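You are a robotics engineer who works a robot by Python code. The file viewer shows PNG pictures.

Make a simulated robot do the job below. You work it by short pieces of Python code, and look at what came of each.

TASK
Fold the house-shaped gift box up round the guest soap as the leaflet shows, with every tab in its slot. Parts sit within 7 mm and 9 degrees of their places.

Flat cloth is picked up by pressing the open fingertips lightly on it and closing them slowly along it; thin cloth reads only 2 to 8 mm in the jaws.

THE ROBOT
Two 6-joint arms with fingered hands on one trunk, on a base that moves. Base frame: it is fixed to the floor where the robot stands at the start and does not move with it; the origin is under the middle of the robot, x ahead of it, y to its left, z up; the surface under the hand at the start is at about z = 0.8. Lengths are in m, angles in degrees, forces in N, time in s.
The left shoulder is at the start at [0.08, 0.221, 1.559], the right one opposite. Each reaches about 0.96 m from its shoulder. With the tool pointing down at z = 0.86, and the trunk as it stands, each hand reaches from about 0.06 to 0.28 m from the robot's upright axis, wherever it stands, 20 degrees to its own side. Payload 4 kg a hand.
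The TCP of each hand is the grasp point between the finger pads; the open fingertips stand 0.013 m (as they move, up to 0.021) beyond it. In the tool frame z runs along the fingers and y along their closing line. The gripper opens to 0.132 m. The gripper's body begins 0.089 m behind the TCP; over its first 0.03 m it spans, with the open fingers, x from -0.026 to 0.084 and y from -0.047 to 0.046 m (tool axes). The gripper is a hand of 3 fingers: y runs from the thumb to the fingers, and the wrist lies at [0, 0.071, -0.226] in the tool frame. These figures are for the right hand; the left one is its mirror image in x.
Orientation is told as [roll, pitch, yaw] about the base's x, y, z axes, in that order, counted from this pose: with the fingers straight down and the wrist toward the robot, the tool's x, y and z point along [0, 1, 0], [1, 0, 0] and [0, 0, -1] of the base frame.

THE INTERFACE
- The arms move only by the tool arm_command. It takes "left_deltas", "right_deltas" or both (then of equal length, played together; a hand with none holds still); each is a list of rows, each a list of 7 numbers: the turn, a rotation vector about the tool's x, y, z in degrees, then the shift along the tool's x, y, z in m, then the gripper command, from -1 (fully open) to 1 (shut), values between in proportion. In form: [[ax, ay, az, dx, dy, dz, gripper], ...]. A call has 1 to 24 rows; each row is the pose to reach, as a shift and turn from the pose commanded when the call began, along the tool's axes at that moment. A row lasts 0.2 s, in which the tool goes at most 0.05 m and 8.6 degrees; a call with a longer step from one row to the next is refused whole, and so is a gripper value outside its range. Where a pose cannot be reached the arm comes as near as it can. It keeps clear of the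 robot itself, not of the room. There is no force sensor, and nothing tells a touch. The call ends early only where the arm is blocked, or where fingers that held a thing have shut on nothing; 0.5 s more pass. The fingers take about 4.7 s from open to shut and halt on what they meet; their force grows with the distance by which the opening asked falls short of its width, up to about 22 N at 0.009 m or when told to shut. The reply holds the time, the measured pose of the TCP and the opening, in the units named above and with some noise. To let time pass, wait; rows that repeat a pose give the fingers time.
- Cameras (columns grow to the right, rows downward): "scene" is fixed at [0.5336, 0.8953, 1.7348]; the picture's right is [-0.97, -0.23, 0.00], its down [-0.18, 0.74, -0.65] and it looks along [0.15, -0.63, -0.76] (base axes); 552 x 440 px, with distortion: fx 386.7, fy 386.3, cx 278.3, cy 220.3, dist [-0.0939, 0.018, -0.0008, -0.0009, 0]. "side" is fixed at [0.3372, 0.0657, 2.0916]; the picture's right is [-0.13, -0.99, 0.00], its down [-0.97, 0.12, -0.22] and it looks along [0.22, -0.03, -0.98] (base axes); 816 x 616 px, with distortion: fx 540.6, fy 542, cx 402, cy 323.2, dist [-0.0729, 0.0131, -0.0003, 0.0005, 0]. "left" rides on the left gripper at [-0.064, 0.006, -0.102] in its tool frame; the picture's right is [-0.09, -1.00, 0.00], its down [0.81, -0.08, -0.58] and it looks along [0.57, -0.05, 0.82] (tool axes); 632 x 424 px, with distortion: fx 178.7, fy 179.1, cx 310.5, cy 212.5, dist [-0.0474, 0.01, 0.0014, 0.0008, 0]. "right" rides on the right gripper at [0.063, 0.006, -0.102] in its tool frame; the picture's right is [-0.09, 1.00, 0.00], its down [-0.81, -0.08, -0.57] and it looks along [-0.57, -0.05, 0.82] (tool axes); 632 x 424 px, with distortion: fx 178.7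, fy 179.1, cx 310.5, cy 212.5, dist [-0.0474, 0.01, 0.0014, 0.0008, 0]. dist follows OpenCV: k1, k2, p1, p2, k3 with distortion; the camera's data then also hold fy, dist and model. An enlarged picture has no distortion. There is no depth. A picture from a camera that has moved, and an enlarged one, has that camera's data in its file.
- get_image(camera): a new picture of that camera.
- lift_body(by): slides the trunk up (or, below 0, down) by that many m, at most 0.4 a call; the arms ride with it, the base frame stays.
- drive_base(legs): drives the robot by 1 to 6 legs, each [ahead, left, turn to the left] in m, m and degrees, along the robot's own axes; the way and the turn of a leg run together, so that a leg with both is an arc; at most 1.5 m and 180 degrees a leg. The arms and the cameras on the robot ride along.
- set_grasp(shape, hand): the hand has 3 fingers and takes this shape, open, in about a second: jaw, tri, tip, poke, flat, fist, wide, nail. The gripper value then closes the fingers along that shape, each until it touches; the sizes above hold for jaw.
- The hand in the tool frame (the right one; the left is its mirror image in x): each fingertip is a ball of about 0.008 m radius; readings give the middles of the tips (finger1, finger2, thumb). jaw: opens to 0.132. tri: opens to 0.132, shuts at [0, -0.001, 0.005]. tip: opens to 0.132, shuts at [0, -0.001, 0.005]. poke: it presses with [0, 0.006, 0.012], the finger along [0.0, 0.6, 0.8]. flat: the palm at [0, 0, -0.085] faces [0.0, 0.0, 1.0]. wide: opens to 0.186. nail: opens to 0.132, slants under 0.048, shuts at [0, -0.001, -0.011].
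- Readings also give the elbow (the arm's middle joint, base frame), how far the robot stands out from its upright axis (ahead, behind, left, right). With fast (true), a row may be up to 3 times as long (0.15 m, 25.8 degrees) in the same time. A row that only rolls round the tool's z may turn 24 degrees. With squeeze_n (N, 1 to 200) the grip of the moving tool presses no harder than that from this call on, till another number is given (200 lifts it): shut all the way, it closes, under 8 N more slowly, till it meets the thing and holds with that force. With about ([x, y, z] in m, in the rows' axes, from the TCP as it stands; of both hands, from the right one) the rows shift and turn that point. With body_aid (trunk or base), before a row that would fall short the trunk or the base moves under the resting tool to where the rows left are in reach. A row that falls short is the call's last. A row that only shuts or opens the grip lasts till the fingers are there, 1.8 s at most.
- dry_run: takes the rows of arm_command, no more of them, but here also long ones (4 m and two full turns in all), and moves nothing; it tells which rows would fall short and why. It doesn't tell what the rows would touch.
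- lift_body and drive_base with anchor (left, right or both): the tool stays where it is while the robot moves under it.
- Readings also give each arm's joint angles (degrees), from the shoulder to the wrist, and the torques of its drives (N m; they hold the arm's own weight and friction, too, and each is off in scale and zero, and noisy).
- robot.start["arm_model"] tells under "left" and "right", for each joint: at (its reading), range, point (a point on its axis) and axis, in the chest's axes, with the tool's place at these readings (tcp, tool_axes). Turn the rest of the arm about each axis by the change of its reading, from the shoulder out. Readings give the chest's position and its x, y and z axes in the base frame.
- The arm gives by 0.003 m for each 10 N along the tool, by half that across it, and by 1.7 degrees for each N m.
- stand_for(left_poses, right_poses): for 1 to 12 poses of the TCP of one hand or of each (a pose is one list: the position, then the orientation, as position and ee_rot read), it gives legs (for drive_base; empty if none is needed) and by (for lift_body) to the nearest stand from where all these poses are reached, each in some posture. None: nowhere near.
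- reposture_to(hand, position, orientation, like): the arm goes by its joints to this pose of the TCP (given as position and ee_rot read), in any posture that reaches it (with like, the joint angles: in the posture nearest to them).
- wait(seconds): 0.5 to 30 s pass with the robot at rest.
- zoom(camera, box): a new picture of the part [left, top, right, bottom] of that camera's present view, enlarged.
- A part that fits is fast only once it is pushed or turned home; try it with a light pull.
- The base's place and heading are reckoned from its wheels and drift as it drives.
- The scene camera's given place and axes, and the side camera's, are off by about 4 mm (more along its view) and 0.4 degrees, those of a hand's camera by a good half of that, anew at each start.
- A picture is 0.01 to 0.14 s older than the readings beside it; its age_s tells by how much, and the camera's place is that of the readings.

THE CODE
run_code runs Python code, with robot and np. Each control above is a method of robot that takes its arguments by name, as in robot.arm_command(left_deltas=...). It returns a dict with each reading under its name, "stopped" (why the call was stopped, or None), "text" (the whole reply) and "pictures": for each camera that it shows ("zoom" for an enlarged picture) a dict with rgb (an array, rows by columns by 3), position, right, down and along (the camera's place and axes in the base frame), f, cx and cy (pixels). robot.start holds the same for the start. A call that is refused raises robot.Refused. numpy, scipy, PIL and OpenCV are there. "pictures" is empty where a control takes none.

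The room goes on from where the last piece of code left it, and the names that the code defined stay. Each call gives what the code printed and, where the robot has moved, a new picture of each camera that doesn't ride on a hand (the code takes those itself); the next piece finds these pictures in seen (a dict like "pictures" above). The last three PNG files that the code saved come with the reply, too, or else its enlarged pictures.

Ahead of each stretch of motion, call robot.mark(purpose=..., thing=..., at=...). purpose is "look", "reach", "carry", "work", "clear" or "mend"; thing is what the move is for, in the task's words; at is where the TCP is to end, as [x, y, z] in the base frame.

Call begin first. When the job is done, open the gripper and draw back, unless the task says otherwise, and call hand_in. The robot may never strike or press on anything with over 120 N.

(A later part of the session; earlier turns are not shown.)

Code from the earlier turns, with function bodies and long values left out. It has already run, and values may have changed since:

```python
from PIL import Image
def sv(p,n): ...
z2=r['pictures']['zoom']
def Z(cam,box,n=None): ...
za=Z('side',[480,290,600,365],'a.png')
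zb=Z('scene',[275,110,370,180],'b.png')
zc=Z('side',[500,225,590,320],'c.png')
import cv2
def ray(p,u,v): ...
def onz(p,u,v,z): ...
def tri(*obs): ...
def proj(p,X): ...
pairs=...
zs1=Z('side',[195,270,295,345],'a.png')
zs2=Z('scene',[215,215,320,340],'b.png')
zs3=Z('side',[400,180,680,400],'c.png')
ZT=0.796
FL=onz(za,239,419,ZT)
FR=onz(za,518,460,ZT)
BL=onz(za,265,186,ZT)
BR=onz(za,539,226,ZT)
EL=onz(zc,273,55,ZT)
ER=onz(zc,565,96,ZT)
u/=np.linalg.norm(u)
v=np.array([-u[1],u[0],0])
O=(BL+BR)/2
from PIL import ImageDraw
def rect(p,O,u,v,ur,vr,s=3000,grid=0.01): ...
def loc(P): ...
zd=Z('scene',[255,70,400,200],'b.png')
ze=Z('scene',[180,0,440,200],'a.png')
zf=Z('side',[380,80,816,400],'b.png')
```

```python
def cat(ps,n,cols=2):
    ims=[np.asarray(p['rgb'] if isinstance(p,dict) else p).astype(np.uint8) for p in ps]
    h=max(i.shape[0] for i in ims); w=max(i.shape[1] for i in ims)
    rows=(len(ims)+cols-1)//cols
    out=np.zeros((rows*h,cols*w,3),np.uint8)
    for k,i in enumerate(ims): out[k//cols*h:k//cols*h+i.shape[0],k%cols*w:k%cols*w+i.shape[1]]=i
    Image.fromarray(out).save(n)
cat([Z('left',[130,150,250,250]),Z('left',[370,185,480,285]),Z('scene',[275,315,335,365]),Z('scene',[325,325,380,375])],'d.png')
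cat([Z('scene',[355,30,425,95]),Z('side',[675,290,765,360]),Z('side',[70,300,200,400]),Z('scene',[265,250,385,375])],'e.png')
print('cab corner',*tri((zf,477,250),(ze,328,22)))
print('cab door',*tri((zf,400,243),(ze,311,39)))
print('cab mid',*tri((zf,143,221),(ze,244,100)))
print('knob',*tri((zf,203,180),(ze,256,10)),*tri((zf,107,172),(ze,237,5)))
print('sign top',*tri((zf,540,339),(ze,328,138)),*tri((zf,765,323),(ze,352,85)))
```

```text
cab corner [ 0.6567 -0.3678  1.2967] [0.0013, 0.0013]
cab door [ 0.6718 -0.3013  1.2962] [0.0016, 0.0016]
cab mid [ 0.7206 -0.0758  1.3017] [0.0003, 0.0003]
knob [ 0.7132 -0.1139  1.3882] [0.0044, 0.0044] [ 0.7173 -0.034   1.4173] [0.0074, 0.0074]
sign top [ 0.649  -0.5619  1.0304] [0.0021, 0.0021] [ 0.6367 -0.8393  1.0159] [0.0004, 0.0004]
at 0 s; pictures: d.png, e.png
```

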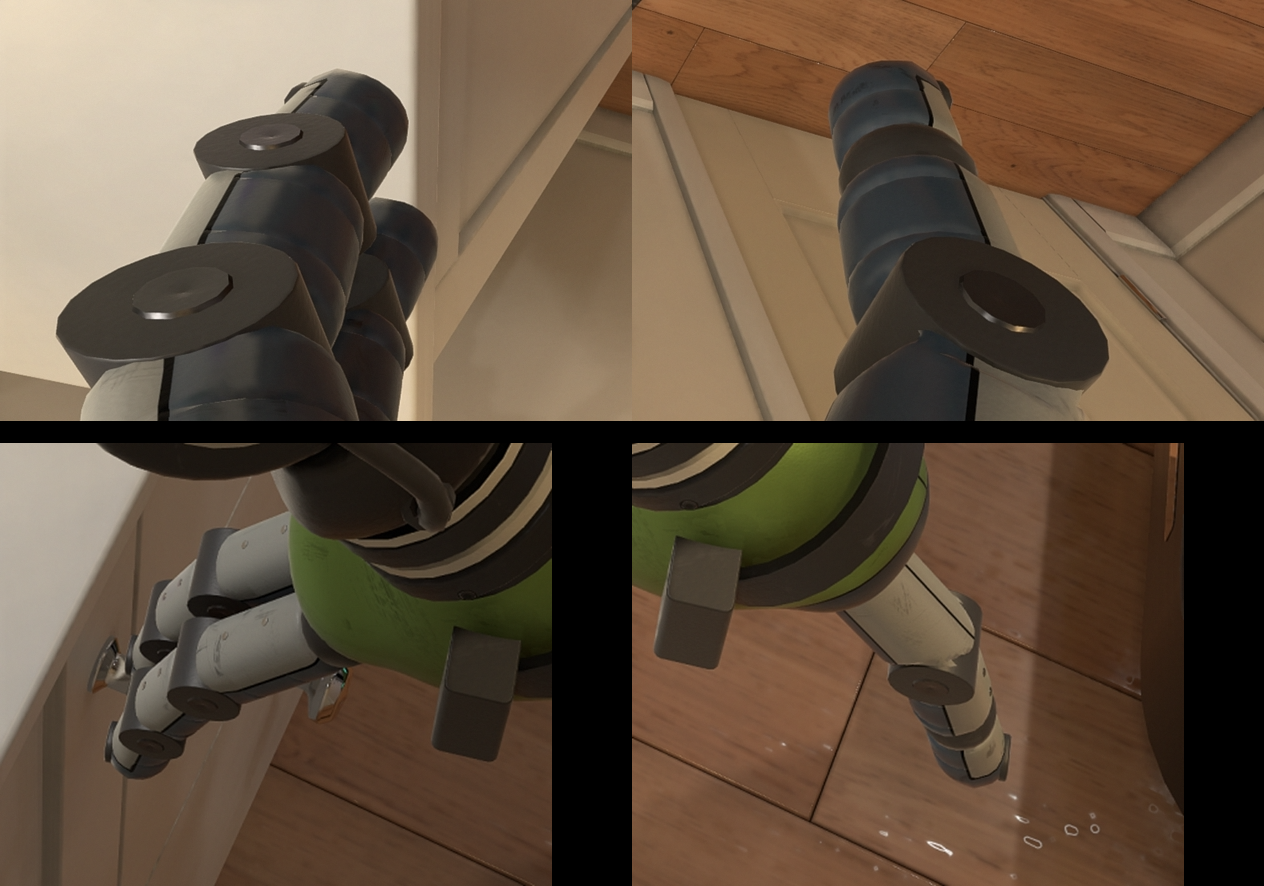

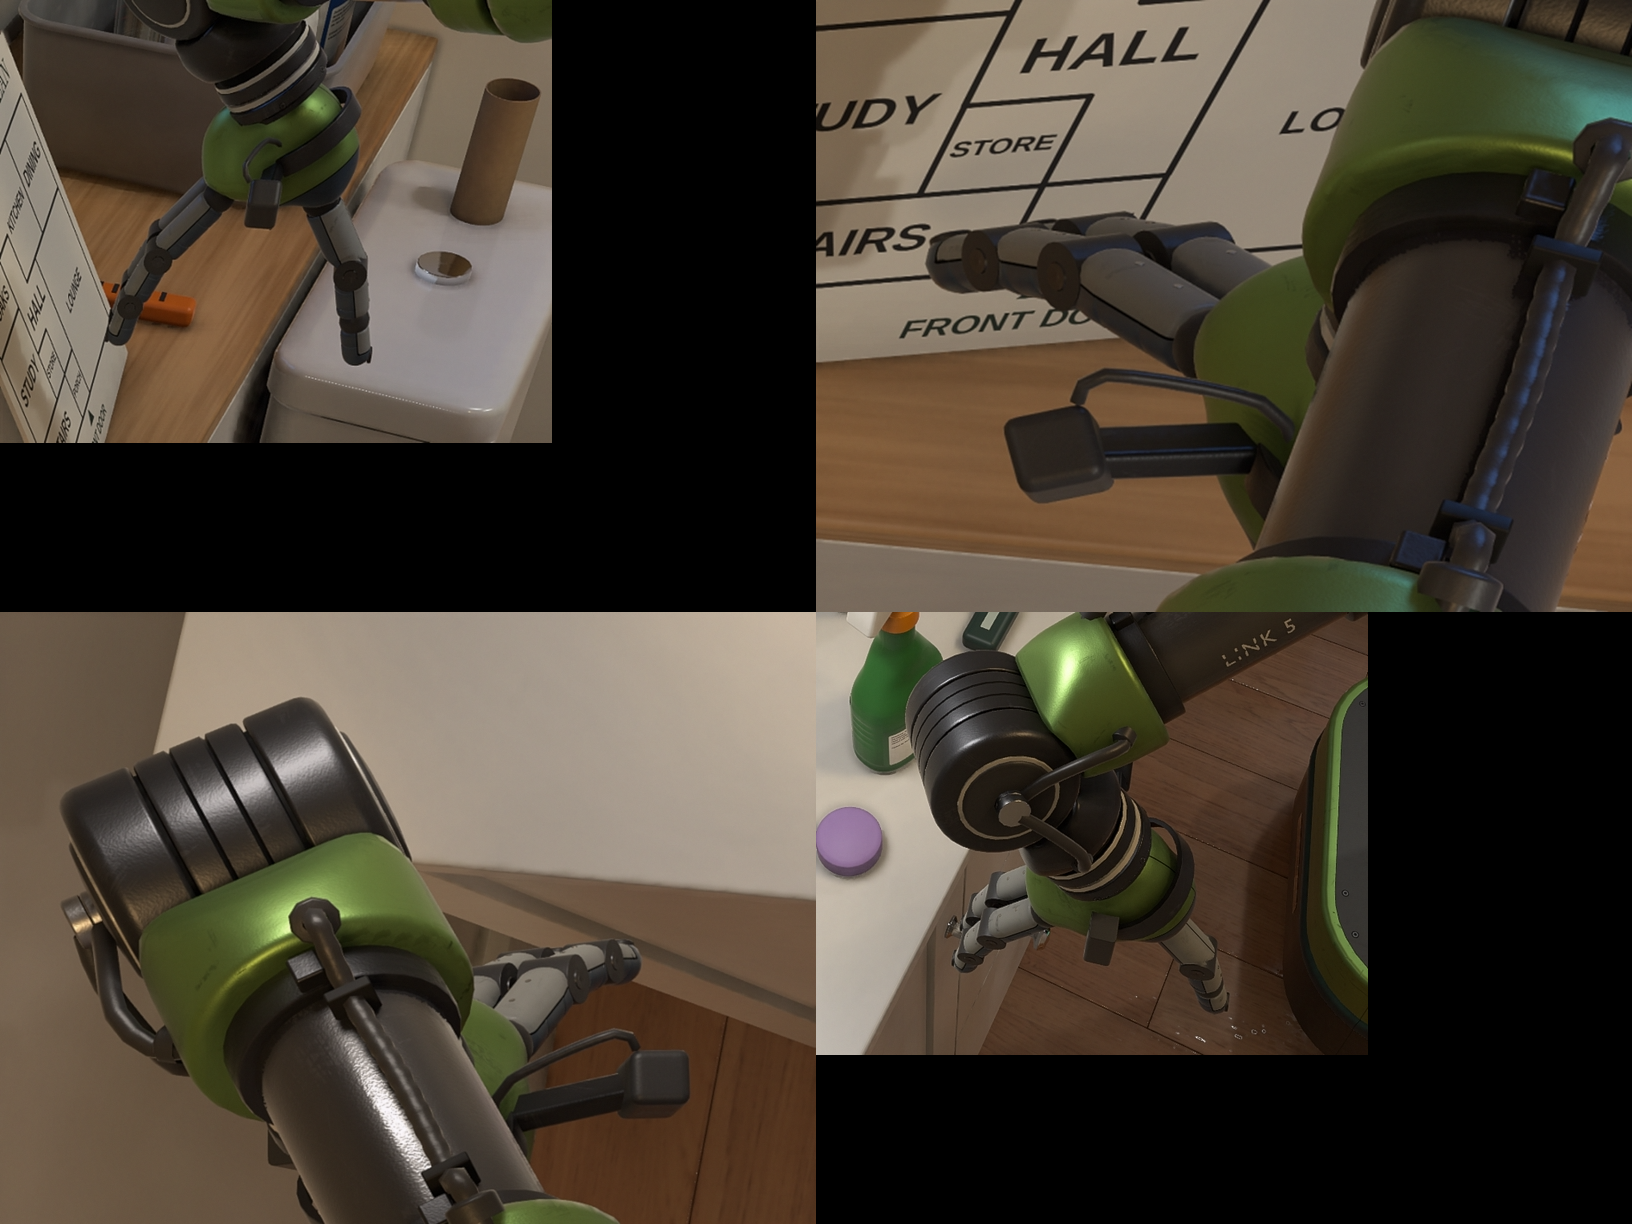

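```python
def up(p,box,k):
    a=np.asarray(p['rgb']).astype(np.uint8)[box[1]:box[3],box[0]:box[2]]
    return cv2.resize(a,None,fx=k,fy=k,interpolation=cv2.INTER_CUBIC)
def avg(cam,box,n=4):
    ps=[Z(cam,box) for _ in range(n)]; p=dict(ps[-1]); p['rgb']=np.mean([np.asarray(q['rgb'],float) for q in ps],0); return p
def gam(a,g=0.6): return (255*(np.asarray(a)/255.)**g).astype(np.uint8)
p1=avg('scene',[275,315,335,365]);p2=avg('scene',[325,325,380,375]);p3=avg('left',[370,185,480,285]);p4=avg('left',[150,150,230,210])
cat([gam(up(p1,[90,270,180,345],7)),gam(up(p2,[305,280,395,355],7)),gam(up(p3,[180,40,360,190],3.5)),gam(p4['rgb'])],'d.png')
S=robot.start['pictures']['side'];C=robot.start['pictures']['scene']
print({k:v for k,v in S.items() if k!='rgb'})
print('bin',*tri((S,619,431),(C,392,186)))
print('estop',*tri((S,387,507),(C,412,338)))
for n,(a,b,z) in dict(binL=(581,431,.28),binF=(619,470,.28),pedal=(573,480,0.02),baseFR=(490,480,.25),baseF=(430,471,.25),baseR=(511,560,.25),baseL=(358,530,.25),toilet=(655,470,0.2),plinth=(507,402,0),plinth2=(200,373,0),knob=(418,378,.7)).items(): print(n,onz(S,a,b,z))
print('shelf',*tri((S,220,209),(C,254,113)))
print('leaflet',*tri((S,274,267),(C,230,272)),*tri((S,258,161),(C,171,188)),*tri((S,111,253),(C,139,406)))
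print('plant',*tri((S,318,267),(C,254,227)))
print('knobs',*tri((S,418,378),(C,344,237)))
```

```text
{'position': array([0.3372, 0.0657, 2.0916]), 'right': array([-0.1254, -0.9921,  0.    ]), 'down': array([-0.968 ,  0.1223, -0.2193]), 'along': array([ 0.2176, -0.0275, -0.9757]), 'f': 540.6, 'cx': 402.0, 'cy': 323.2, 'fy': 542.0, 'dist': array([-0.0729,  0.0131, -0.0003,  0.0005,  0.    ]), 'model': 'radial', 'age_s': 0.09}
bin [ 0.2919 -0.6312  0.3462] [0.0041, 0.0041]
estop [0.1474 0.1389 0.2413] [0.0041, 0.0041]
binL [ 0.3035 -0.5291  0.28  ]
binF [ 0.1619 -0.6313  0.28  ]
pedal [ 0.1252 -0.5509  0.02  ]
baseFR [ 0.1861 -0.2081  0.25  ]
baseF [ 0.2404 -0.0154  0.25  ]
baseR [-0.0717 -0.2371  0.25  ]
baseL [0.0842 0.2419 0.25  ]
toilet [ 0.1362 -0.7878  0.2   ]
plinth [ 0.4447 -0.3559  0.    ]
plinth2 [0.7047 0.8192 0.    ]
knob [0.4989 0.0036 0.7   ]
shelf [0.7239 0.3016 1.3209] [0.0004, 0.0004]
leaflet [0.8122 0.3325 0.7935] [0.0005, 0.0005] [0.952  0.2948 1.0651] [0.0001, 0.0001] [0.8955 0.7428 0.8168] [0.0003, 0.0003]
plant [0.7709 0.2125 0.8686] [0.0002, 0.0002]
knobs [0.5054 0.001  0.6396] [0.0005, 0.0005]
at 0 s; pictures: d.png
```

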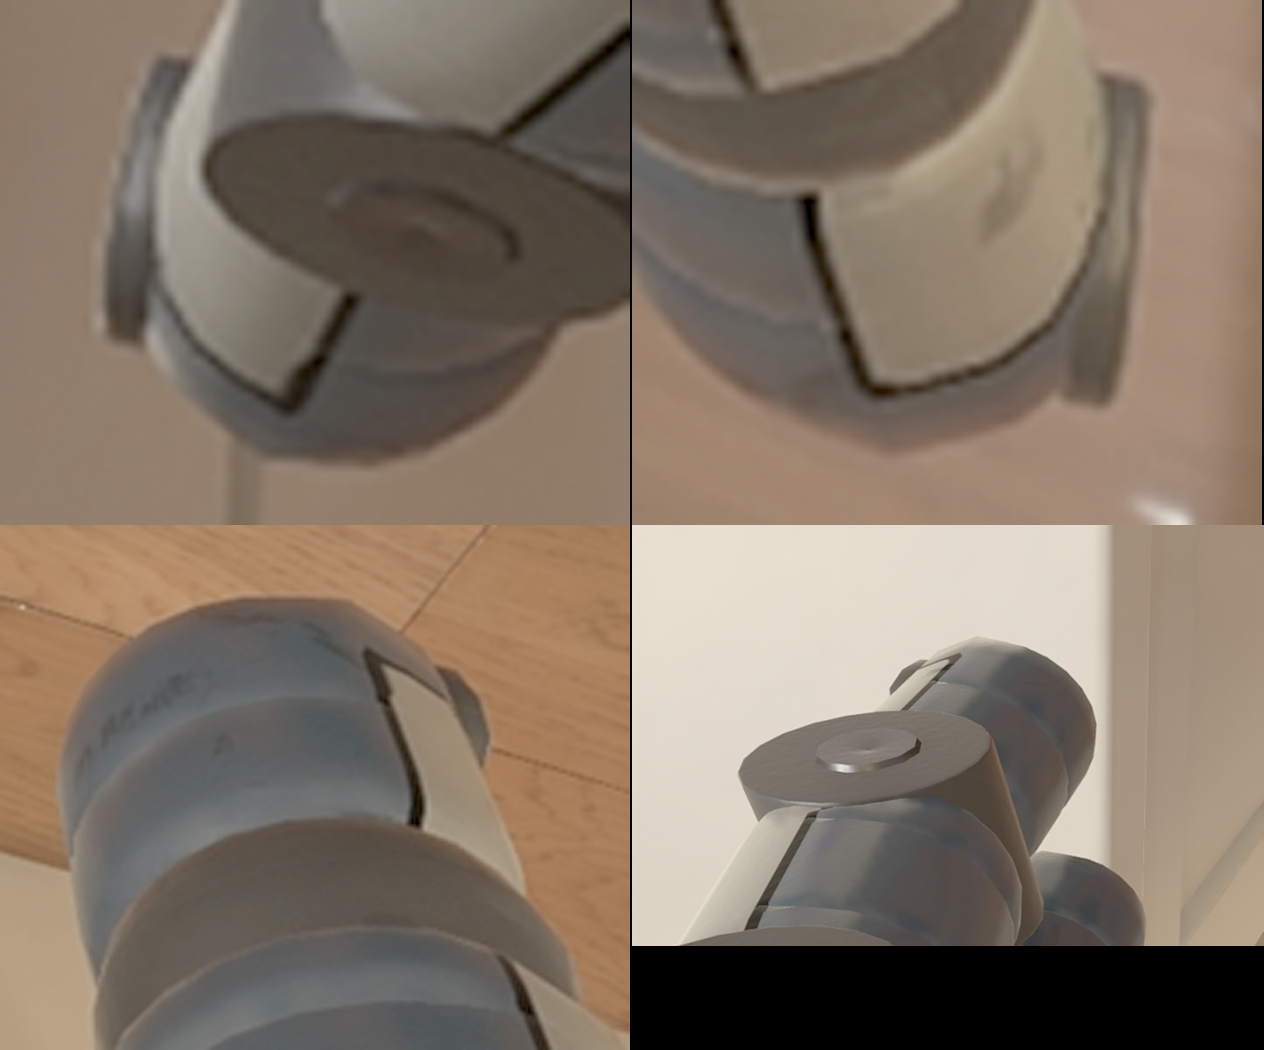

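```python
from scipy.spatial.transform import Rotation as Ro, Slerp
from scipy.interpolate import PchipInterpolator
A=np.array; nrm=lambda a:A(a,float)/np.linalg.norm(a)
R0=A([[0,1,0],[1,0,0],[0,0,-1.]]).T
def Rrpy(e): return Ro.from_euler('xyz',e,degrees=True).as_matrix()@R0
def rpy(R): return Ro.from_matrix(R@R0.T).as_euler('xyz',degrees=True)
def rot(ax,deg): return Ro.from_rotvec(nrm(ax)*np.radians(deg)).as_matrix()
AM=robot.start['arm_model']
def fk(h,q,ch):
    m=AM[h];R=ch[1].copy();t=ch[0].copy();pts=[];axs=[]
    for i in range(7):
        p=A(m['point'][i]);a=A(m['axis'][i]);pts.append(R@p+t);axs.append(R@a)
        if i==2: continue
        Q=rot(a,q[i]-m['at'][i]); t=t+R@(p-Q@p); R=R@Q
    return R@A(m['tcp'])+t,R@A(m['tool_axes']).T,A(pts),A(axs)
def ik(h,P,R,q0,ch,it=60):
    q=A(q0,float).copy();rg=A(AM[h]['range'])
    for _ in range(it):
        p,Q,pts,axs=fk(h,q,ch)
        e=np.r_[P-p,0.25*Ro.from_matrix(R@Q.T).as_rotvec()]
        if np.linalg.norm(e)<2e-4: break
        J=np.vstack([np.cross(axs,p-pts).T,0.25*axs.T])
        dq=np.degrees(J.T@np.linalg.solve(J@J.T+1e-4*np.eye(6),e)); dq*=min(1,15/np.abs(dq).max())
        q=np.clip(q+dq,rg[:,0],rg[:,1])
    return q,np.linalg.norm(e),pts
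def chest(x,y,hd,z): 
    Q=rot([0,0,1],hd); return A([x,y,z])+Q@A([0.006,0,0]),Q
last=robot.start
def chn(): return A(last['chest position']),A(last['chest axes']).T
def meas(h): return A(last[h+'_position']),Rrpy(last[h+'_ee_rot'])
cmd={h:[*meas(h),-1.0] for h in('left','right')}
def sync(*hs):
    for h in hs or ('left','right'): cmd[h][0],cmd[h][1]=meas(h)
def G(w): return float(np.clip(1-2*w/0.132,-1,1))
def path(h,wps,start=None):
    """wps: (P,R,g,nrows); smooth absolute rows"""
    s=start or cmd[h]; Ps=[s[0]];Rs=[s[1]];gs=[s[2]];ts=[0]
    for P,R,g,n in wps:
        Ps.append(Ps[-1] if P is None else A(P,float));Rs.append(Rs[-1] if R is None else R);gs.append(gs[-1] if g is None else g);ts.append(ts[-1]+n)
    t=np.arange(1,ts[-1]+1)
    P=PchipInterpolator(ts,A(Ps))(t);R=Slerp(ts,Ro.from_matrix(A(Rs)))(t).as_matrix();g=np.interp(t,ts,gs)
    return [[P[i],R[i],float(g[i])] for i in range(len(t))]
def rows(h,ps):
    P0,Q0,_=cmd[h]
    return [[*map(float,Ro.from_matrix(Q0.T@R).as_rotvec(degrees=True)),*map(float,Q0.T@(P-P0)),g] for P,R,g in ps]
def show(*hs):
    for h in hs or ('left','right'):
        P,R=meas(h)
        print(h,P,last[h+'_ee_rot'],'w',last[h+'_gripper_width'],'err mm',np.round((P-cmd[h][0])*1000,1),'deg',np.round(Ro.from_matrix(R@cmd[h][1].T).as_rotvec(degrees=True),1),'\n   q',last[h+'_joint angles'],'tq',last[h+'_joint torques'],'\n   tips',last[h+'_fingertips'])
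    print('t',last['time_s'],'chest',last['chest position'],'base',last['robot x, y, heading'],'stopped',last['stopped'])
def run(left=None,right=None,quiet=False,**kw):
    global last
    ps={h:list(p) for h,p in(('left',left),('right',right)) if p}
    n=max(len(p) for p in ps.values())
    for p in ps.values(): p+= [p[-1]]*(n-len(p))
    for h,p in ps.items():
        pr=cmd[h]
        for r in p:
            assert np.linalg.norm(r[0]-pr[0])<0.0499 and np.degrees(Ro.from_matrix(r[1]@pr[1].T).magnitude())<8.55,('step',h,np.linalg.norm(r[0]-pr[0]),np.degrees(Ro.from_matrix(r[1]@pr[1].T).magnitude())); pr=r
    k=int(np.ceil(n/24)); m=int(np.ceil(n/k))
    for i in range(0,n,m):
        last=robot.arm_command(**{h+'_deltas':rows(h,p[i:i+m]) for h,p in ps.items()},**kw)
        for h,p in ps.items(): cmd[h]=list(p[i:i+m][-1])
        if last['stopped']: print('STOPPED',last['text']); break
    if not quiet: show(*ps)
def chk(h,ps,ch=None,q=None,every=3):
    ch=ch or chn(); q=last[h+'_joint angles'] if q is None else q
    for i,(P,R,g) in enumerate(ps):
        q,e,pts=ik(h,P,R,q,ch)
        if i%every==every-1 or i==len(ps)-1 or e>1e-3: print(i,np.round(q),'err %.3f'%e,'elb',np.round(pts[3],2),'wr',np.round(pts[5],3))
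    return q
W=A([0,0,1.])
def Rzy(z,y):
    z=nrm(z);y=nrm(A(y)-z*(A(y)@z));return np.c_[np.cross(y,z),y,z]
for h in cmd: print(fk(h,last[h+'_joint angles'],chn())[0],meas(h)[0])
soap=A([0.698,0.4565,0.806])
for st in [(0,0,0,1.36),(0,0,0,1.30),(0.08,0,-10,1.36),(0.12,0,-10,1.36)]:
  for yaw,tl in [(60,12),(80,12),(100,12),(120,12)]:
    R=Rrpy([0,0,yaw]); R=rot(R[:,1],-tl)@R
    print(st,yaw,R[:,2],end=' ');chk('left',path('left',[(soap,R,None,16)])[-1:],chest(*st))
```

```text
[0.5095 0.5594 0.9435] [0.5126 0.5588 0.941 ]
[ 0.446  -0.6264  0.9439] [ 0.4489 -0.6261  0.9423]
(0, 0, 0, 1.36) 60 [ 0.1801 -0.104  -0.9781] 0 [  28.   54.    0.   22.   28. -103.   27.] err 0.041 elb [0.39 0.38 1.21] wr [0.655 0.521 1.045]
(0, 0, 0, 1.36) 80 [ 0.2048 -0.0361 -0.9781] 0 [ 28.  53.   0.  22.  36. -93.  43.] err 0.019 elb [0.38 0.38 1.21] wr [0.647 0.525 1.035]
(0, 0, 0, 1.36) 100 [ 0.2048  0.0361 -0.9781] 0 [ 28.  49.   0.  27.  42. -82.  60.] err 0.000 elb [0.35 0.37 1.14] wr [0.639 0.518 1.027]
(0, 0, 0, 1.36) 120 [ 0.1801  0.104  -0.9781] 0 [ 27.  40.   0.  45.  41. -75.  81.] err 0.000 elb [0.32 0.34 1.1 ] wr [0.622 0.494 1.027]
(0, 0, 0, 1.3) 60 [ 0.1801 -0.104  -0.9781] 0 [  28.   58.    0.   22.   29. -107.   30.] err 0.020 elb [0.4  0.39 1.18] wr [0.674 0.531 1.034]
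(0, 0, 0, 1.3) 80 [ 0.2048 -0.0361 -0.9781] 0 [ 28.  69.   0.   2.  37. -87.  38.] err 0.046 elb [0.4  0.39 1.2 ] wr [0.675 0.54  1.053]
(0, 0, 0, 1.3) 100 [ 0.2048  0.0361 -0.9781] 0 [ 28.  44.   0.  46.  41. -93.  69.] err 0.000 elb [0.34 0.36 1.06] wr [0.639 0.518 1.027]
(0, 0, 0, 1.3) 120 [ 0.1801  0.104  -0.9781] 0 [ 27.  38.   0.  58.  40. -83.  88.] err 0.000 elb [0.31 0.34 1.03] wr [0.622 0.494 1.027]
(0.08, 0, -10, 1.36) 60 [ 0.1801 -0.104  -0.9781] 0 [  44.   38.    0.   48.   28. -115.   27.] err 0.014 elb [0.41 0.35 1.09] wr [0.693 0.541 1.027]
(0.08, 0, -10, 1.36) 80 [ 0.2048 -0.0361 -0.9781] 0 [  45.   31.    0.   59.   37. -111.   47.] err 0.000 elb [0.39 0.34 1.06] wr [0.664 0.534 1.027]
(0.08, 0, -10, 1.36) 100 [ 0.2048  0.0361 -0.9781] 0 [  46.   26.    0.   68.   41. -101.   66.] err 0.000 elb [0.36 0.32 1.04] wr [0.639 0.518 1.027]
(0.08, 0, -10, 1.36) 120 [ 0.1801  0.104  -0.9781] 0 [ 45.  21.   0.  76.  41. -89.  83.] err 0.000 elb [0.34 0.3  1.02] wr [0.622 0.494 1.027]
(0.12, 0, -10, 1.36) 60 [ 0.1801 -0.104  -0.9781] 0 [  47.   30.    0.   61.   28. -115.   28.] err 0.050 elb [0.42 0.34 1.06] wr [0.692 0.542 1.029]
(0.12, 0, -10, 1.36) 80 [ 0.2048 -0.0361 -0.9781] 0 [  48.   25.    0.   69.   37. -115.   48.] err 0.002 elb [0.39 0.32 1.04] wr [0.664 0.534 1.027]
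(0.12, 0, -10, 1.36) 100 [ 0.2048  0.0361 -0.9781] 0 [  48.   20.    0.   77.   41. -105.   66.] err 0.000 elb [0.37 0.31 1.02] wr [0.639 0.518 1.027]
(0.12, 0, -10, 1.36) 120 [ 0.1801  0.104  -0.9781] 0 [ 47.  16.   0.  84.  41. -93.  83.] err 0.000 elb [0.35 0.29 1.01] wr [0.622 0.494 1.027]
at 0 s; pictures: none, as the robot has not moved
```

```python
print('soap d',np.linalg.norm(onz(zs1,167,374,0.8156)-onz(zs1,331,368,0.8156)),'bottom',tri((zs1,263,378),(zs2,236,362)))
print('collar',tri((zs1,456,238),(zs2,286,124)),onz(zs1,409,295,0.90),onz(zs1,738,385,0.80),onz(zs1,291,180,1.015),onz(zs1,330,108,1.015))
O2=O-0.025*u-0.03*v
def B(a,b,c,o=None): return (O if o is None else o)+(a*u+b*v+c*W)/1000
def D(a,b,c): return nrm(a*u+b*v+c*W)
def Raz(az,el,roll=0):
    """tool z toward azimuth az (from u, to the left), el below horizontal; roll 0 = y up, + = y to the right"""
    a,e=np.radians([az,el]); z=D(np.cos(a)*np.cos(e),np.sin(a)*np.cos(e),-np.sin(e)); y=D(np.cos(a)*np.sin(e),np.sin(a)*np.sin(e),np.cos(e))
    return rot(z,roll)@Rzy(z,y)
def Rs(yaw): R=Rrpy([0,0,yaw]); return rot(R[:,1],-12)@R
keys=[('left','place',B(-40,0,17),Rs(-16)),('left','hold',B(-40,0,14,O2),Rs(-16)),('left','undergable',B(-10,70,85,O2),Raz(-80,15)),('left','understrip',B(40,20,85,O2),Raz(-75,15)),('left','strip',B(90,20,30,O2),Raz(-80,35)),
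('right','R1',B(-65,-100,-25,O2),Raz(0,20,90)),('right','R2',B(-65,-35,45,O2),Raz(0,20,90)),('right','R3',B(-70,0,20,O2),Raz(15,35,90)),('right','R4',B(-70,0,150,O2),Raz(15,35,90))]
for st in [(0.06,-0.17,-16,1.48),(0.06,-0.17,-16,1.42),(0.04,-0.08,-20,1.40)]:
    print(st)
    for h,n,P,R in keys:
        q,e,pts=ik(h,P,R,[0,20,0,60,0,-50,0],chest(*st),200); print('  ',n,np.round(q),'%.3f'%e,np.round(pts[3],2),np.round(pts[5],2))
```

```text
soap d 0.04968492583895824 bottom (array([0.698 , 0.4571, 0.8002]), [0.0014, 0.0014])
collar (array([0.6836, 0.3529, 0.9668]), [0.0011, 0.0011]) [0.6879 0.3844 0.9   ] [0.6761 0.3127 0.8   ] [0.6886 0.382  1.015 ] [0.7068 0.3709 1.015 ]
(0.06, -0.17, -16, 1.48)
   place [ -17.   32.    0.   39.   21. -107.   12.] 0.000 [ 0.39 -0.11  1.18] [ 0.65 -0.28  1.03]
   hold [ -21.   28.    0.   44.   23. -107.   17.] 0.000 [ 0.37 -0.11  1.17] [ 0.62 -0.3   1.03]
   undergable [  4.   8.   0.  70.  36. -77. -92.] 0.000 [0.29 0.   1.11] [ 0.61 -0.07  1.01]
   understrip [ -3.  14.   0.  62.  36. -69. -83.] 0.000 [ 0.32 -0.02  1.13] [ 0.62 -0.13  1.01]
   strip [ -8.  32.   0.  34.  16. -63. -79.] 0.000 [ 0.41 -0.07  1.18] [ 0.68 -0.2   1.01]
   R1 [-11. -12.   0.  60. 126. -38. -38.] 0.000 [ 0.04 -0.4   1.11] [ 0.26 -0.42  0.85]
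   R2 [-28. -17.   0.  80. 133. -18. -34.] 0.000 [ 0.   -0.42  1.11] [ 0.28 -0.36  0.92]
   R3 [-21. -14.   0.  82.  75. -36.  22.] 0.000 [ 0.02 -0.41  1.11] [ 0.32 -0.38  0.95]
   R4 [-21. -20.   0. 110.  53. -46.  52.] 0.000 [-0.02 -0.41  1.12] [ 0.32 -0.38  1.08]
(0.06, -0.17, -16, 1.42)
   place [ -17.   27.    0.   58.   23. -115.   18.] 0.028 [ 0.37 -0.09  1.1 ] [ 0.65 -0.28  1.03]
   hold [ -21.   24.    0.   61.   26. -115.   23.] 0.024 [ 0.35 -0.09  1.09] [ 0.62 -0.3   1.03]
   undergable [  4.   6.   0.  83.  35. -86. -86.] 0.000 [0.27 0.   1.05] [ 0.61 -0.07  1.01]
   understrip [ -3.  11.   0.  76.  34. -78. -76.] 0.000 [ 0.3  -0.02  1.06] [ 0.62 -0.13  1.01]
   strip [ -8.  26.   0.  56.  15. -77. -75.] 0.000 [ 0.38 -0.06  1.1 ] [ 0.68 -0.2   1.01]
   R1 [-11. -19.   0.  79. 111. -32. -20.] 0.000 [-0.01 -0.4   1.05] [ 0.26 -0.42  0.85]
   R2 [-28. -22.   0.  94.  99. -13.   1.] 0.000 [-0.02 -0.43  1.06] [ 0.28 -0.36  0.92]
   R3 [-21. -18.   0.  96.  63. -40.  38.] 0.000 [-0.   -0.41  1.05] [ 0.32 -0.38  0.95]
   R4 [-21. -21.   0. 120.  46. -52.  62.] 0.000 [-0.02 -0.41  1.06] [ 0.32 -0.38  1.08]
(0.04, -0.08, -20, 1.4)
   place [ -19.   39.    0.   41.   26. -113.   22.] 0.000 [ 0.4  -0.07  1.13] [ 0.65 -0.28  1.03]
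   hold [ -23.   36.    0.   45.   28. -112.   26.] 0.000 [ 0.38 -0.07  1.12] [ 0.62 -0.3   1.03]
   undergable [ -2.  10.   0.  81.  34. -82. -76.] 0.000 [0.29 0.06 1.04] [ 0.61 -0.07  1.01]
   understrip [ -8.  17.   0.  71.  32. -74. -68.] 0.000 [0.32 0.03 1.05] [ 0.62 -0.13  1.01]
   strip [-11.  35.   0.  44.  14. -73. -68.] 0.000 [ 0.4  -0.03  1.11] [ 0.68 -0.2   1.01]
   R1 [  6. -13.   0.  78.  91. -49.  -7.] 0.000 [-0.   -0.29  1.03] [ 0.26 -0.42  0.85]
   R2 [-10. -18.   0.  95.  82. -35.  12.] 0.000 [-0.04 -0.3   1.03] [ 0.28 -0.36  0.92]
   R3 [ -7. -13.   0.  95.  64. -58.  32.] 0.000 [-0.   -0.31  1.03] [ 0.32 -0.38  0.95]
   R4 [ -7. -13.   0. 118.  55. -70.  53.] 0.000 [-0.01 -0.3   1.03] [ 0.32 -0.38  1.08]
at 0 s; pictures: none, as the robot has not moved
```

```python
soap=A([0.698,0.4568,0.8115])
pL=path('left',[([0.60,0.50,0.945],Rs(125),G(0.078),17)])
Rr=rot(W,20)@Raz(0,35,90)
pR=path('right',[([0.42,-0.36,0.90],Rr,0.5,17)])
chk('left',pL);chk('right',pR)
print(robot.dry_run(left_deltas=rows('left',pL),right_deltas=rows('right',pR))['text'])
```

```text
0 [  34.   49.    0.   17.  -17. -102.  -25.] err 0.005 elb [0.35 0.4  1.37] wr [0.581 0.563 1.171]
1 [  35.   49.    0.   17.  -12. -103.  -19.] err 0.009 elb [0.35 0.41 1.38] wr [0.578 0.567 1.174]
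2 [  35.   49.    0.   17.   -7. -104.  -13.] err 0.010 elb [0.35 0.41 1.38] wr [0.576 0.572 1.175]
3 [  36.   50.    0.   17.   -2. -104.   -7.] err 0.011 elb [0.35 0.42 1.38] wr [0.573 0.576 1.176]
4 [  36.   50.    0.   17.    3. -104.   -1.] err 0.010 elb [0.35 0.42 1.38] wr [0.57  0.58  1.177]
5 [  37.   49.    0.   18.    8. -103.    5.] err 0.008 elb [0.35 0.42 1.38] wr [0.568 0.584 1.176]
6 [  37.   50.    0.   17.   12. -101.   11.] err 0.005 elb [0.34 0.42 1.37] wr [0.566 0.588 1.174]
7 [ 37.  52.   0.  12.  17. -97.  16.] err 0.001 elb [0.33 0.41 1.36] wr [0.563 0.59  1.172]
8 [ 38.  56.   0.   2.  21. -89.  20.] err 0.000 elb [0.34 0.42 1.38] wr [0.559 0.59  1.171]
9 [  39.   76.    0.    4.  139. -115. -172.] err 0.836 elb [0.36 0.45 1.46] wr [0.625 0.667 1.413]
10 [  38.   67.    0.    4.  103. -115. -172.] err 0.758 elb [0.35 0.43 1.4 ] wr [0.604 0.637 1.296]
11 [  26.   66.    0.    4.   27.  -97. -172.] err 0.652 elb [0.39 0.37 1.4 ] wr [0.678 0.52  1.294]
12 [  32.   56.    0.   18.   41.  -83. -172.] err 0.654 elb [0.38 0.41 1.42] wr [0.63  0.568 1.254]
13 [  33.   56.    0.   19.   44.  -77. -172.] err 0.636 elb [0.37 0.41 1.42] wr [0.624 0.577 1.251]
14 [  34.   59.    0.   11.   45.  -71. -172.] err 0.583 elb [0.35 0.4  1.37] wr [0.618 0.582 1.249]
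15 [  35.   61.    0.    7.   49.  -65. -172.] err 0.580 elb [0.36 0.41 1.39] wr [0.613 0.59  1.245]
16 [  34.   59.    0.    9.   48.  -61. -172.] err 0.549 elb [0.35 0.41 1.38] wr [0.612 0.586 1.239]
2 [  45.   34.    0.   45.  -12. -112.  -35.] err 0.000 elb [ 0.25 -0.39  1.27] wr [ 0.481 -0.623  1.164]
4 [  47.   28.    0.   54.   -1. -115.  -29.] err 0.001 elb [ 0.22 -0.37  1.24] wr [ 0.449 -0.616  1.156]
5 [  48.   25.    0.   57.    5. -115.  -26.] err 0.007 elb [ 0.21 -0.36  1.23] wr [ 0.432 -0.611  1.15 ]
6 [  49.   22.    0.   61.   10. -115.  -22.] err 0.010 elb [ 0.19 -0.35  1.22] wr [ 0.414 -0.604  1.143]
7 [  50.   19.    0.   64.   16. -115.  -18.] err 0.009 elb [ 0.18 -0.34  1.22] wr [ 0.396 -0.596  1.135]
8 [  51.   15.    0.   67.   21. -115.  -15.] err 0.004 elb [ 0.17 -0.33  1.21] wr [ 0.377 -0.585  1.127]
11 [  53.    6.    0.   75.   37. -110.   -6.] err 0.000 elb [ 0.12 -0.28  1.19] wr [ 0.322 -0.545  1.095]
14 [  55.   -4.    0.   79.   51. -101.   -1.] err 0.000 elb [ 0.08 -0.23  1.18] wr [ 0.271 -0.489  1.057]
16 [ 54. -11.   0.  81.  61. -93.  -0.] err 0.000 elb [ 0.06 -0.19  1.18] wr [ 0.241 -0.444  1.029]
left hand would fall short: row 2, 3, 4, 5, 6 (row 2: the arm is stretched; short by 0.007 m and 7.0 degrees; another posture of the arm reaches the last pose; with body_aid the robot looks for a place from which the rows are in reach)
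right hand would fall short: row 6, 7, 8, 9, 10, 11 (row 6: joint 5 at its end (1 is at the shoulder); short by 0.017 m and 6.0 degrees; another posture of the arm reaches the last pose; with body_aid the robot looks for a place from which the rows are in reach)
left fingertips at the last pose, as now bent (base frame): [[0.565, 0.568, 0.945], [0.546, 0.554, 0.94], [0.641, 0.439, 0.943]]
right fingertips at the last pose, as now bent (base frame): [[0.435, -0.433, 0.908], [0.421, -0.434, 0.888], [0.416, -0.284, 0.899]]
at 0 s; pictures: scene, side
```

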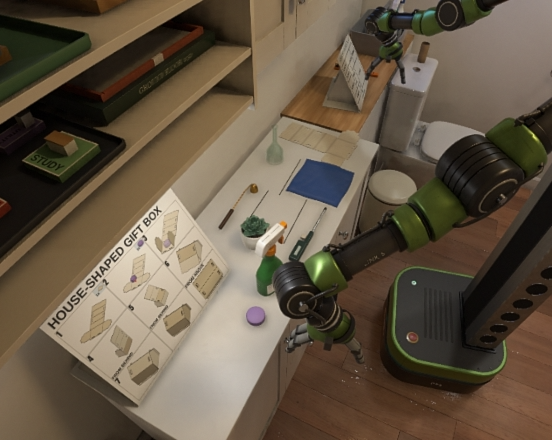

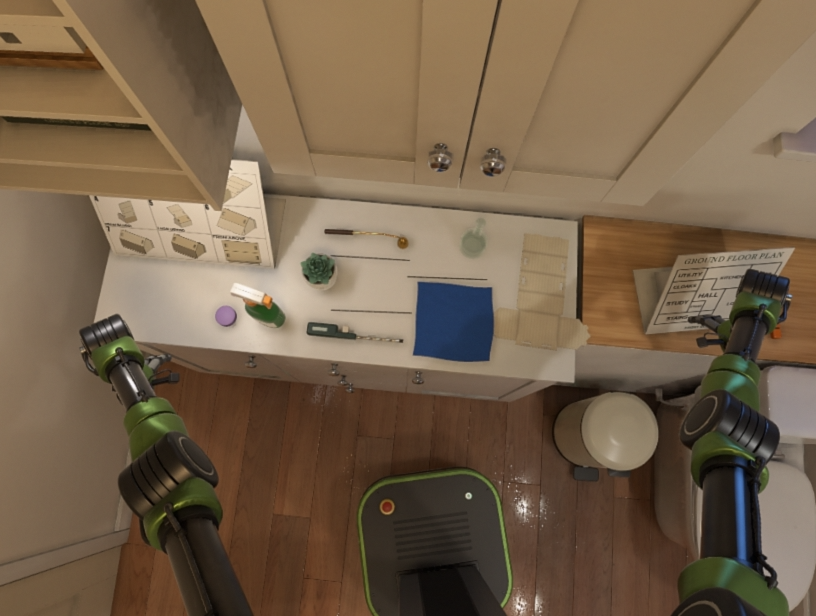

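```python
def ik(h,P,R,q0,ch,it=60):
    q=A(q0,float).copy();rg=A(AM[h]['range']).copy();rg[3,0]=14
    for _ in range(it):
        p,Q,pts,axs=fk(h,q,ch)
        e=np.r_[P-p,0.25*Ro.from_matrix(R@Q.T).as_rotvec()]
        if np.linalg.norm(e)<2e-4: break
        J=np.vstack([np.cross(axs,p-pts).T,0.25*axs.T])
        dq=np.degrees(J.T@np.linalg.solve(J@J.T+2e-4*np.eye(6),e)); dq*=min(1,15/np.abs(dq).max())
        q=np.clip(q+dq,rg[:,0],rg[:,1])
    return q,np.linalg.norm(e),pts
def dry(**k): print(robot.dry_run(**{h+'_deltas':rows(h,p[::-int(np.ceil(len(p)/24))][::-1]) for h,p in k.items()})['text'])
pL=path('left',[([0.52,0.53,0.94],Rs(60),-0.6,9),([0.60,0.50,0.94],Rs(125),G(0.078),9)])
pR=path('right',[([0.46,-0.50,0.91],Raz(-5,55,25),-0.25,8),([0.40,-0.32,0.88],Raz(5,35,90),0.5,10)])
qL=chk('left',pL);qR=chk('right',pR)
chk('left',pL[-1:]+[[soap,Rs(125),0]],chest(0,0,0,1.37),qL,1);chk('right',pR[-1:],chest(0,0,0,1.37),qR)
dry(left=pL,right=pR)
```

```text
0 [ 35.  52.   0.  14. -17. -99. -26.] err 0.027 elb [0.34 0.4  1.36] wr [0.585 0.572 1.183]
1 [  36.   52.    0.   14.  -12. -100.  -21.] err 0.034 elb [0.34 0.41 1.36] wr [0.581 0.582 1.188]
2 [  37.   52.    0.   14.   -8. -100.  -17.] err 0.035 elb [0.34 0.41 1.36] wr [0.576 0.591 1.189]
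3 [  38.   52.    0.   14.   -3. -101.  -13.] err 0.031 elb [0.33 0.42 1.36] wr [0.568 0.598 1.186]
4 [  39.   52.    0.   14.    2. -102.   -8.] err 0.021 elb [0.33 0.42 1.36] wr [0.558 0.603 1.179]
5 [  40.   50.    0.   14.    7. -103.   -3.] err 0.004 elb [0.32 0.42 1.35] wr [0.546 0.606 1.167]
8 [  42.   40.    0.   33.   22. -109.   14.] err 0.000 elb [0.28 0.4  1.3 ] wr [0.515 0.615 1.161]
11 [  42.   33.    0.   46.   33. -104.   36.] err 0.000 elb [0.25 0.38 1.26] wr [0.498 0.597 1.161]
14 [ 40.  29.   0.  53.  40. -92.  57.] err 0.000 elb [0.24 0.36 1.25] wr [0.501 0.568 1.161]
17 [ 35.  27.   0.  55.  42. -75.  77.] err 0.000 elb [0.25 0.34 1.24] wr [0.521 0.531 1.161]
2 [  44.   27.    0.   56.  -11. -108.  -29.] err 0.000 elb [ 0.23 -0.36  1.24] wr [ 0.471 -0.595  1.165]
5 [  44.   14.    0.   74.    5. -103.  -13.] err 0.000 elb [ 0.17 -0.31  1.2 ] wr [ 0.414 -0.545  1.149]
8 [ 44.   3.   0.  83.  19. -94.   1.] err 0.000 elb [ 0.12 -0.26  1.19] wr [ 0.365 -0.493  1.123]
11 [ 45.  -5.   0.  86.  35. -88.   6.] err 0.000 elb [ 0.08 -0.23  1.18] wr [ 0.319 -0.462  1.092]
14 [ 47. -13.   0.  87.  51. -80.   7.] err 0.000 elb [ 0.05 -0.18  1.19] wr [ 0.263 -0.416  1.053]
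17 [ 47. -22.   0.  85.  69. -72.   3.] err 0.000 elb [ 0.01 -0.14  1.2 ] wr [ 0.205 -0.354  1.009]
0 [ 35.  28.   0.  86.  41. -99.  97.] err 0.000 elb [0.25 0.34 1.06] wr [0.521 0.531 1.161]
1 [ 26.  38.   0.  46.  40. -71.  86.] err 0.000 elb [0.32 0.34 1.1 ] wr [0.619 0.488 1.032]
0 [ 47. -31.   0. 124.  63. -84.  30.] err 0.000 elb [-0.03 -0.1   1.03] wr [ 0.205 -0.354  1.009]
every row is in reach
left fingertips at the last pose, as now bent (base frame): [[0.565, 0.568, 0.94], [0.546, 0.554, 0.935], [0.641, 0.439, 0.938]]
right fingertips at the last pose, as now bent (base frame): [[0.395, -0.394, 0.888], [0.382, -0.392, 0.868], [0.416, -0.247, 0.879]]
at 0 s; pictures: scene, side
```

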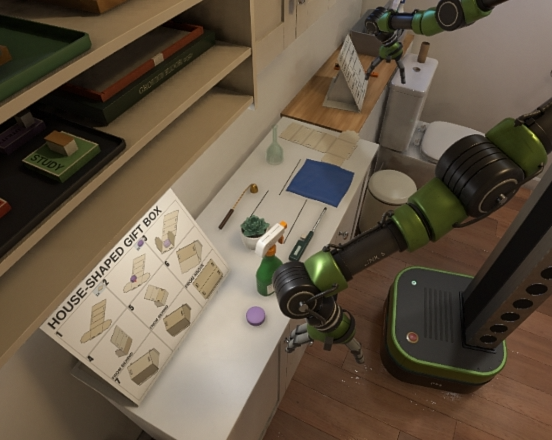

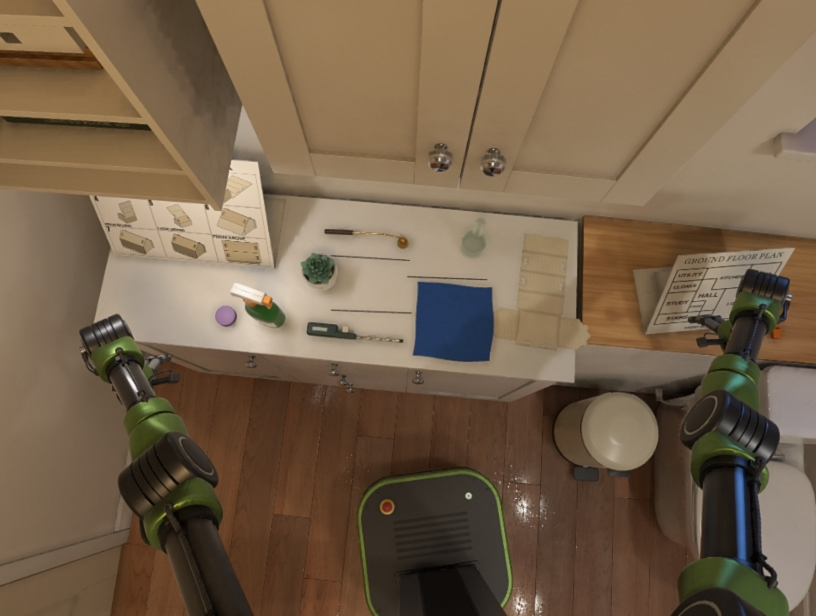

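```python
pR=path('right',[([0.46,-0.48,0.915],Raz(-5,55,25),-0.25,8),([0.50,-0.25,0.89],Raz(12,35,90),0.5,10)])
qR=chk('right',pR);chk('right',pR[-1:],chest(0,0,0,1.37),qR)
t=robot.dry_run(left_deltas=rows('left',pL),right_deltas=rows('right',pR))['text'];print(t)
assert 'every row' in t
robot.mark(purpose='reach',thing='guest soap',at=list(map(float,soap)))
run(pL,pR)
last=robot.lift_body(by=1.37-last['chest position'][2],anchor='both');show()
def pic(c): return robot.get_image(camera=c)['pictures'][c]
pl1=pic('left');pr1=pic('right');cat([pl1,pr1],'a.png')
print(proj(pl1,[0.698,0.4568,0.8156]))
```

```text
2 [  44.   26.    0.   59.  -11. -109.  -29.] err 0.000 elb [ 0.22 -0.36  1.24] wr [ 0.465 -0.59   1.167]
5 [  43.   12.    0.   77.    5. -105.  -12.] err 0.000 elb [ 0.16 -0.3   1.2 ] wr [ 0.411 -0.531  1.153]
8 [ 41.   1.   0.  86.  19. -94.   3.] err 0.000 elb [ 0.11 -0.25  1.18] wr [ 0.369 -0.471  1.129]
11 [ 39.  -5.   0.  88.  35. -87.  11.] err 0.000 elb [ 0.08 -0.22  1.18] wr [ 0.345 -0.433  1.1  ]
14 [ 33. -10.   0.  86.  51. -75.  15.] err 0.000 elb [ 0.05 -0.2   1.18] wr [ 0.325 -0.379  1.063]
17 [ 21. -14.   0.  81.  73. -56.  13.] err 0.000 elb [ 0.03 -0.2   1.19] wr [ 0.311 -0.308  1.019]
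0 [ 21. -21.   0. 119.  58. -70.  45.] err 0.000 elb [-0.01 -0.19  1.01] wr [ 0.311 -0.308  1.019]
every row is in reach
left fingertips at the last pose, as now bent (base frame): [[0.565, 0.568, 0.94], [0.546, 0.554, 0.935], [0.641, 0.439, 0.938]]
right fingertips at the last pose, as now bent (base frame): [[0.504, -0.324, 0.898], [0.491, -0.323, 0.878], [0.507, -0.175, 0.889]]
left [0.5122 0.5528 0.9411] [-2.7, -1.0, 13.3] w 0.1248 err mm [-87.8  52.8   1.1] deg [   5.     9.8 -111.3] 
   q [36.0, 51.7, 0.0, 12.0, -12.3, -100.8, -22.0] tq [-2.91, 20.16, -2.01, 5.88, -0.22, -0.38, 0.19] 
   tips [[-0.0115, 0.0705, 0.0062], [0.0118, 0.0703, 0.007], [-0.0001, -0.0702, 0.0031]]
right [ 0.4505 -0.5744  0.9316] [2.3, -13.0, -17.1] w 0.1132 err mm [ -49.5 -324.4   41.6] deg [-42.1  38.6  64.9] 
   q [43.9, 24.7, 0.0, 60.8, -10.7, -110.3, -29.4] tq [1.31, 12.11, -1.82, 9.74, -0.1, -0.27, -0.12] 
   tips [[0.0117, 0.0654, 0.005], [-0.0121, 0.0653, 0.0048], [0.0001, -0.0655, 0.0048]]
t 2.2 chest [0.0034, -0.0006, 1.5579] base [-0.0016, 0.0002, 0.2] stopped None
left [0.5125 0.5539 0.94  ] [-2.7, -1.0, 13.3] w 0.1248 err mm [-87.5  53.9   0. ] deg [   5.     9.8 -111.3] 
   q [36.1, 56.5, 0.0, 2.6, -12.1, -96.3, -21.0] tq [-2.88, 20.12, -2.1, 4.78, -0.31, -0.4, 0.15] 
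   tips [[-0.0115, 0.0705, 0.0062], [0.0118, 0.0703, 0.007], [-0.0001, -0.0702, 0.0031]]
right [ 0.4504 -0.5747  0.9318] [2.3, -13.0, -17.1] w 0.1132 err mm [ -49.6 -324.7   41.8] deg [-42.1  38.6  64.9] 
   q [44.0, 24.5, 0.0, 62.0, -10.8, -111.3, -29.7] tq [1.35, 12.3, -1.67, 9.09, 0.0, -0.15, -0.11] 
   tips [[0.0117, 0.0654, 0.005], [-0.0121, 0.0653, 0.0048], [0.0001, -0.0655, 0.0048]]
t 3.3 chest [0.0046, -0.0014, 1.5523] base [-0.0016, 0.0002, 0.2] stopped None
[[147.5261 -19.9478]]
at 3 s; pictures: scene, side, a.png
```

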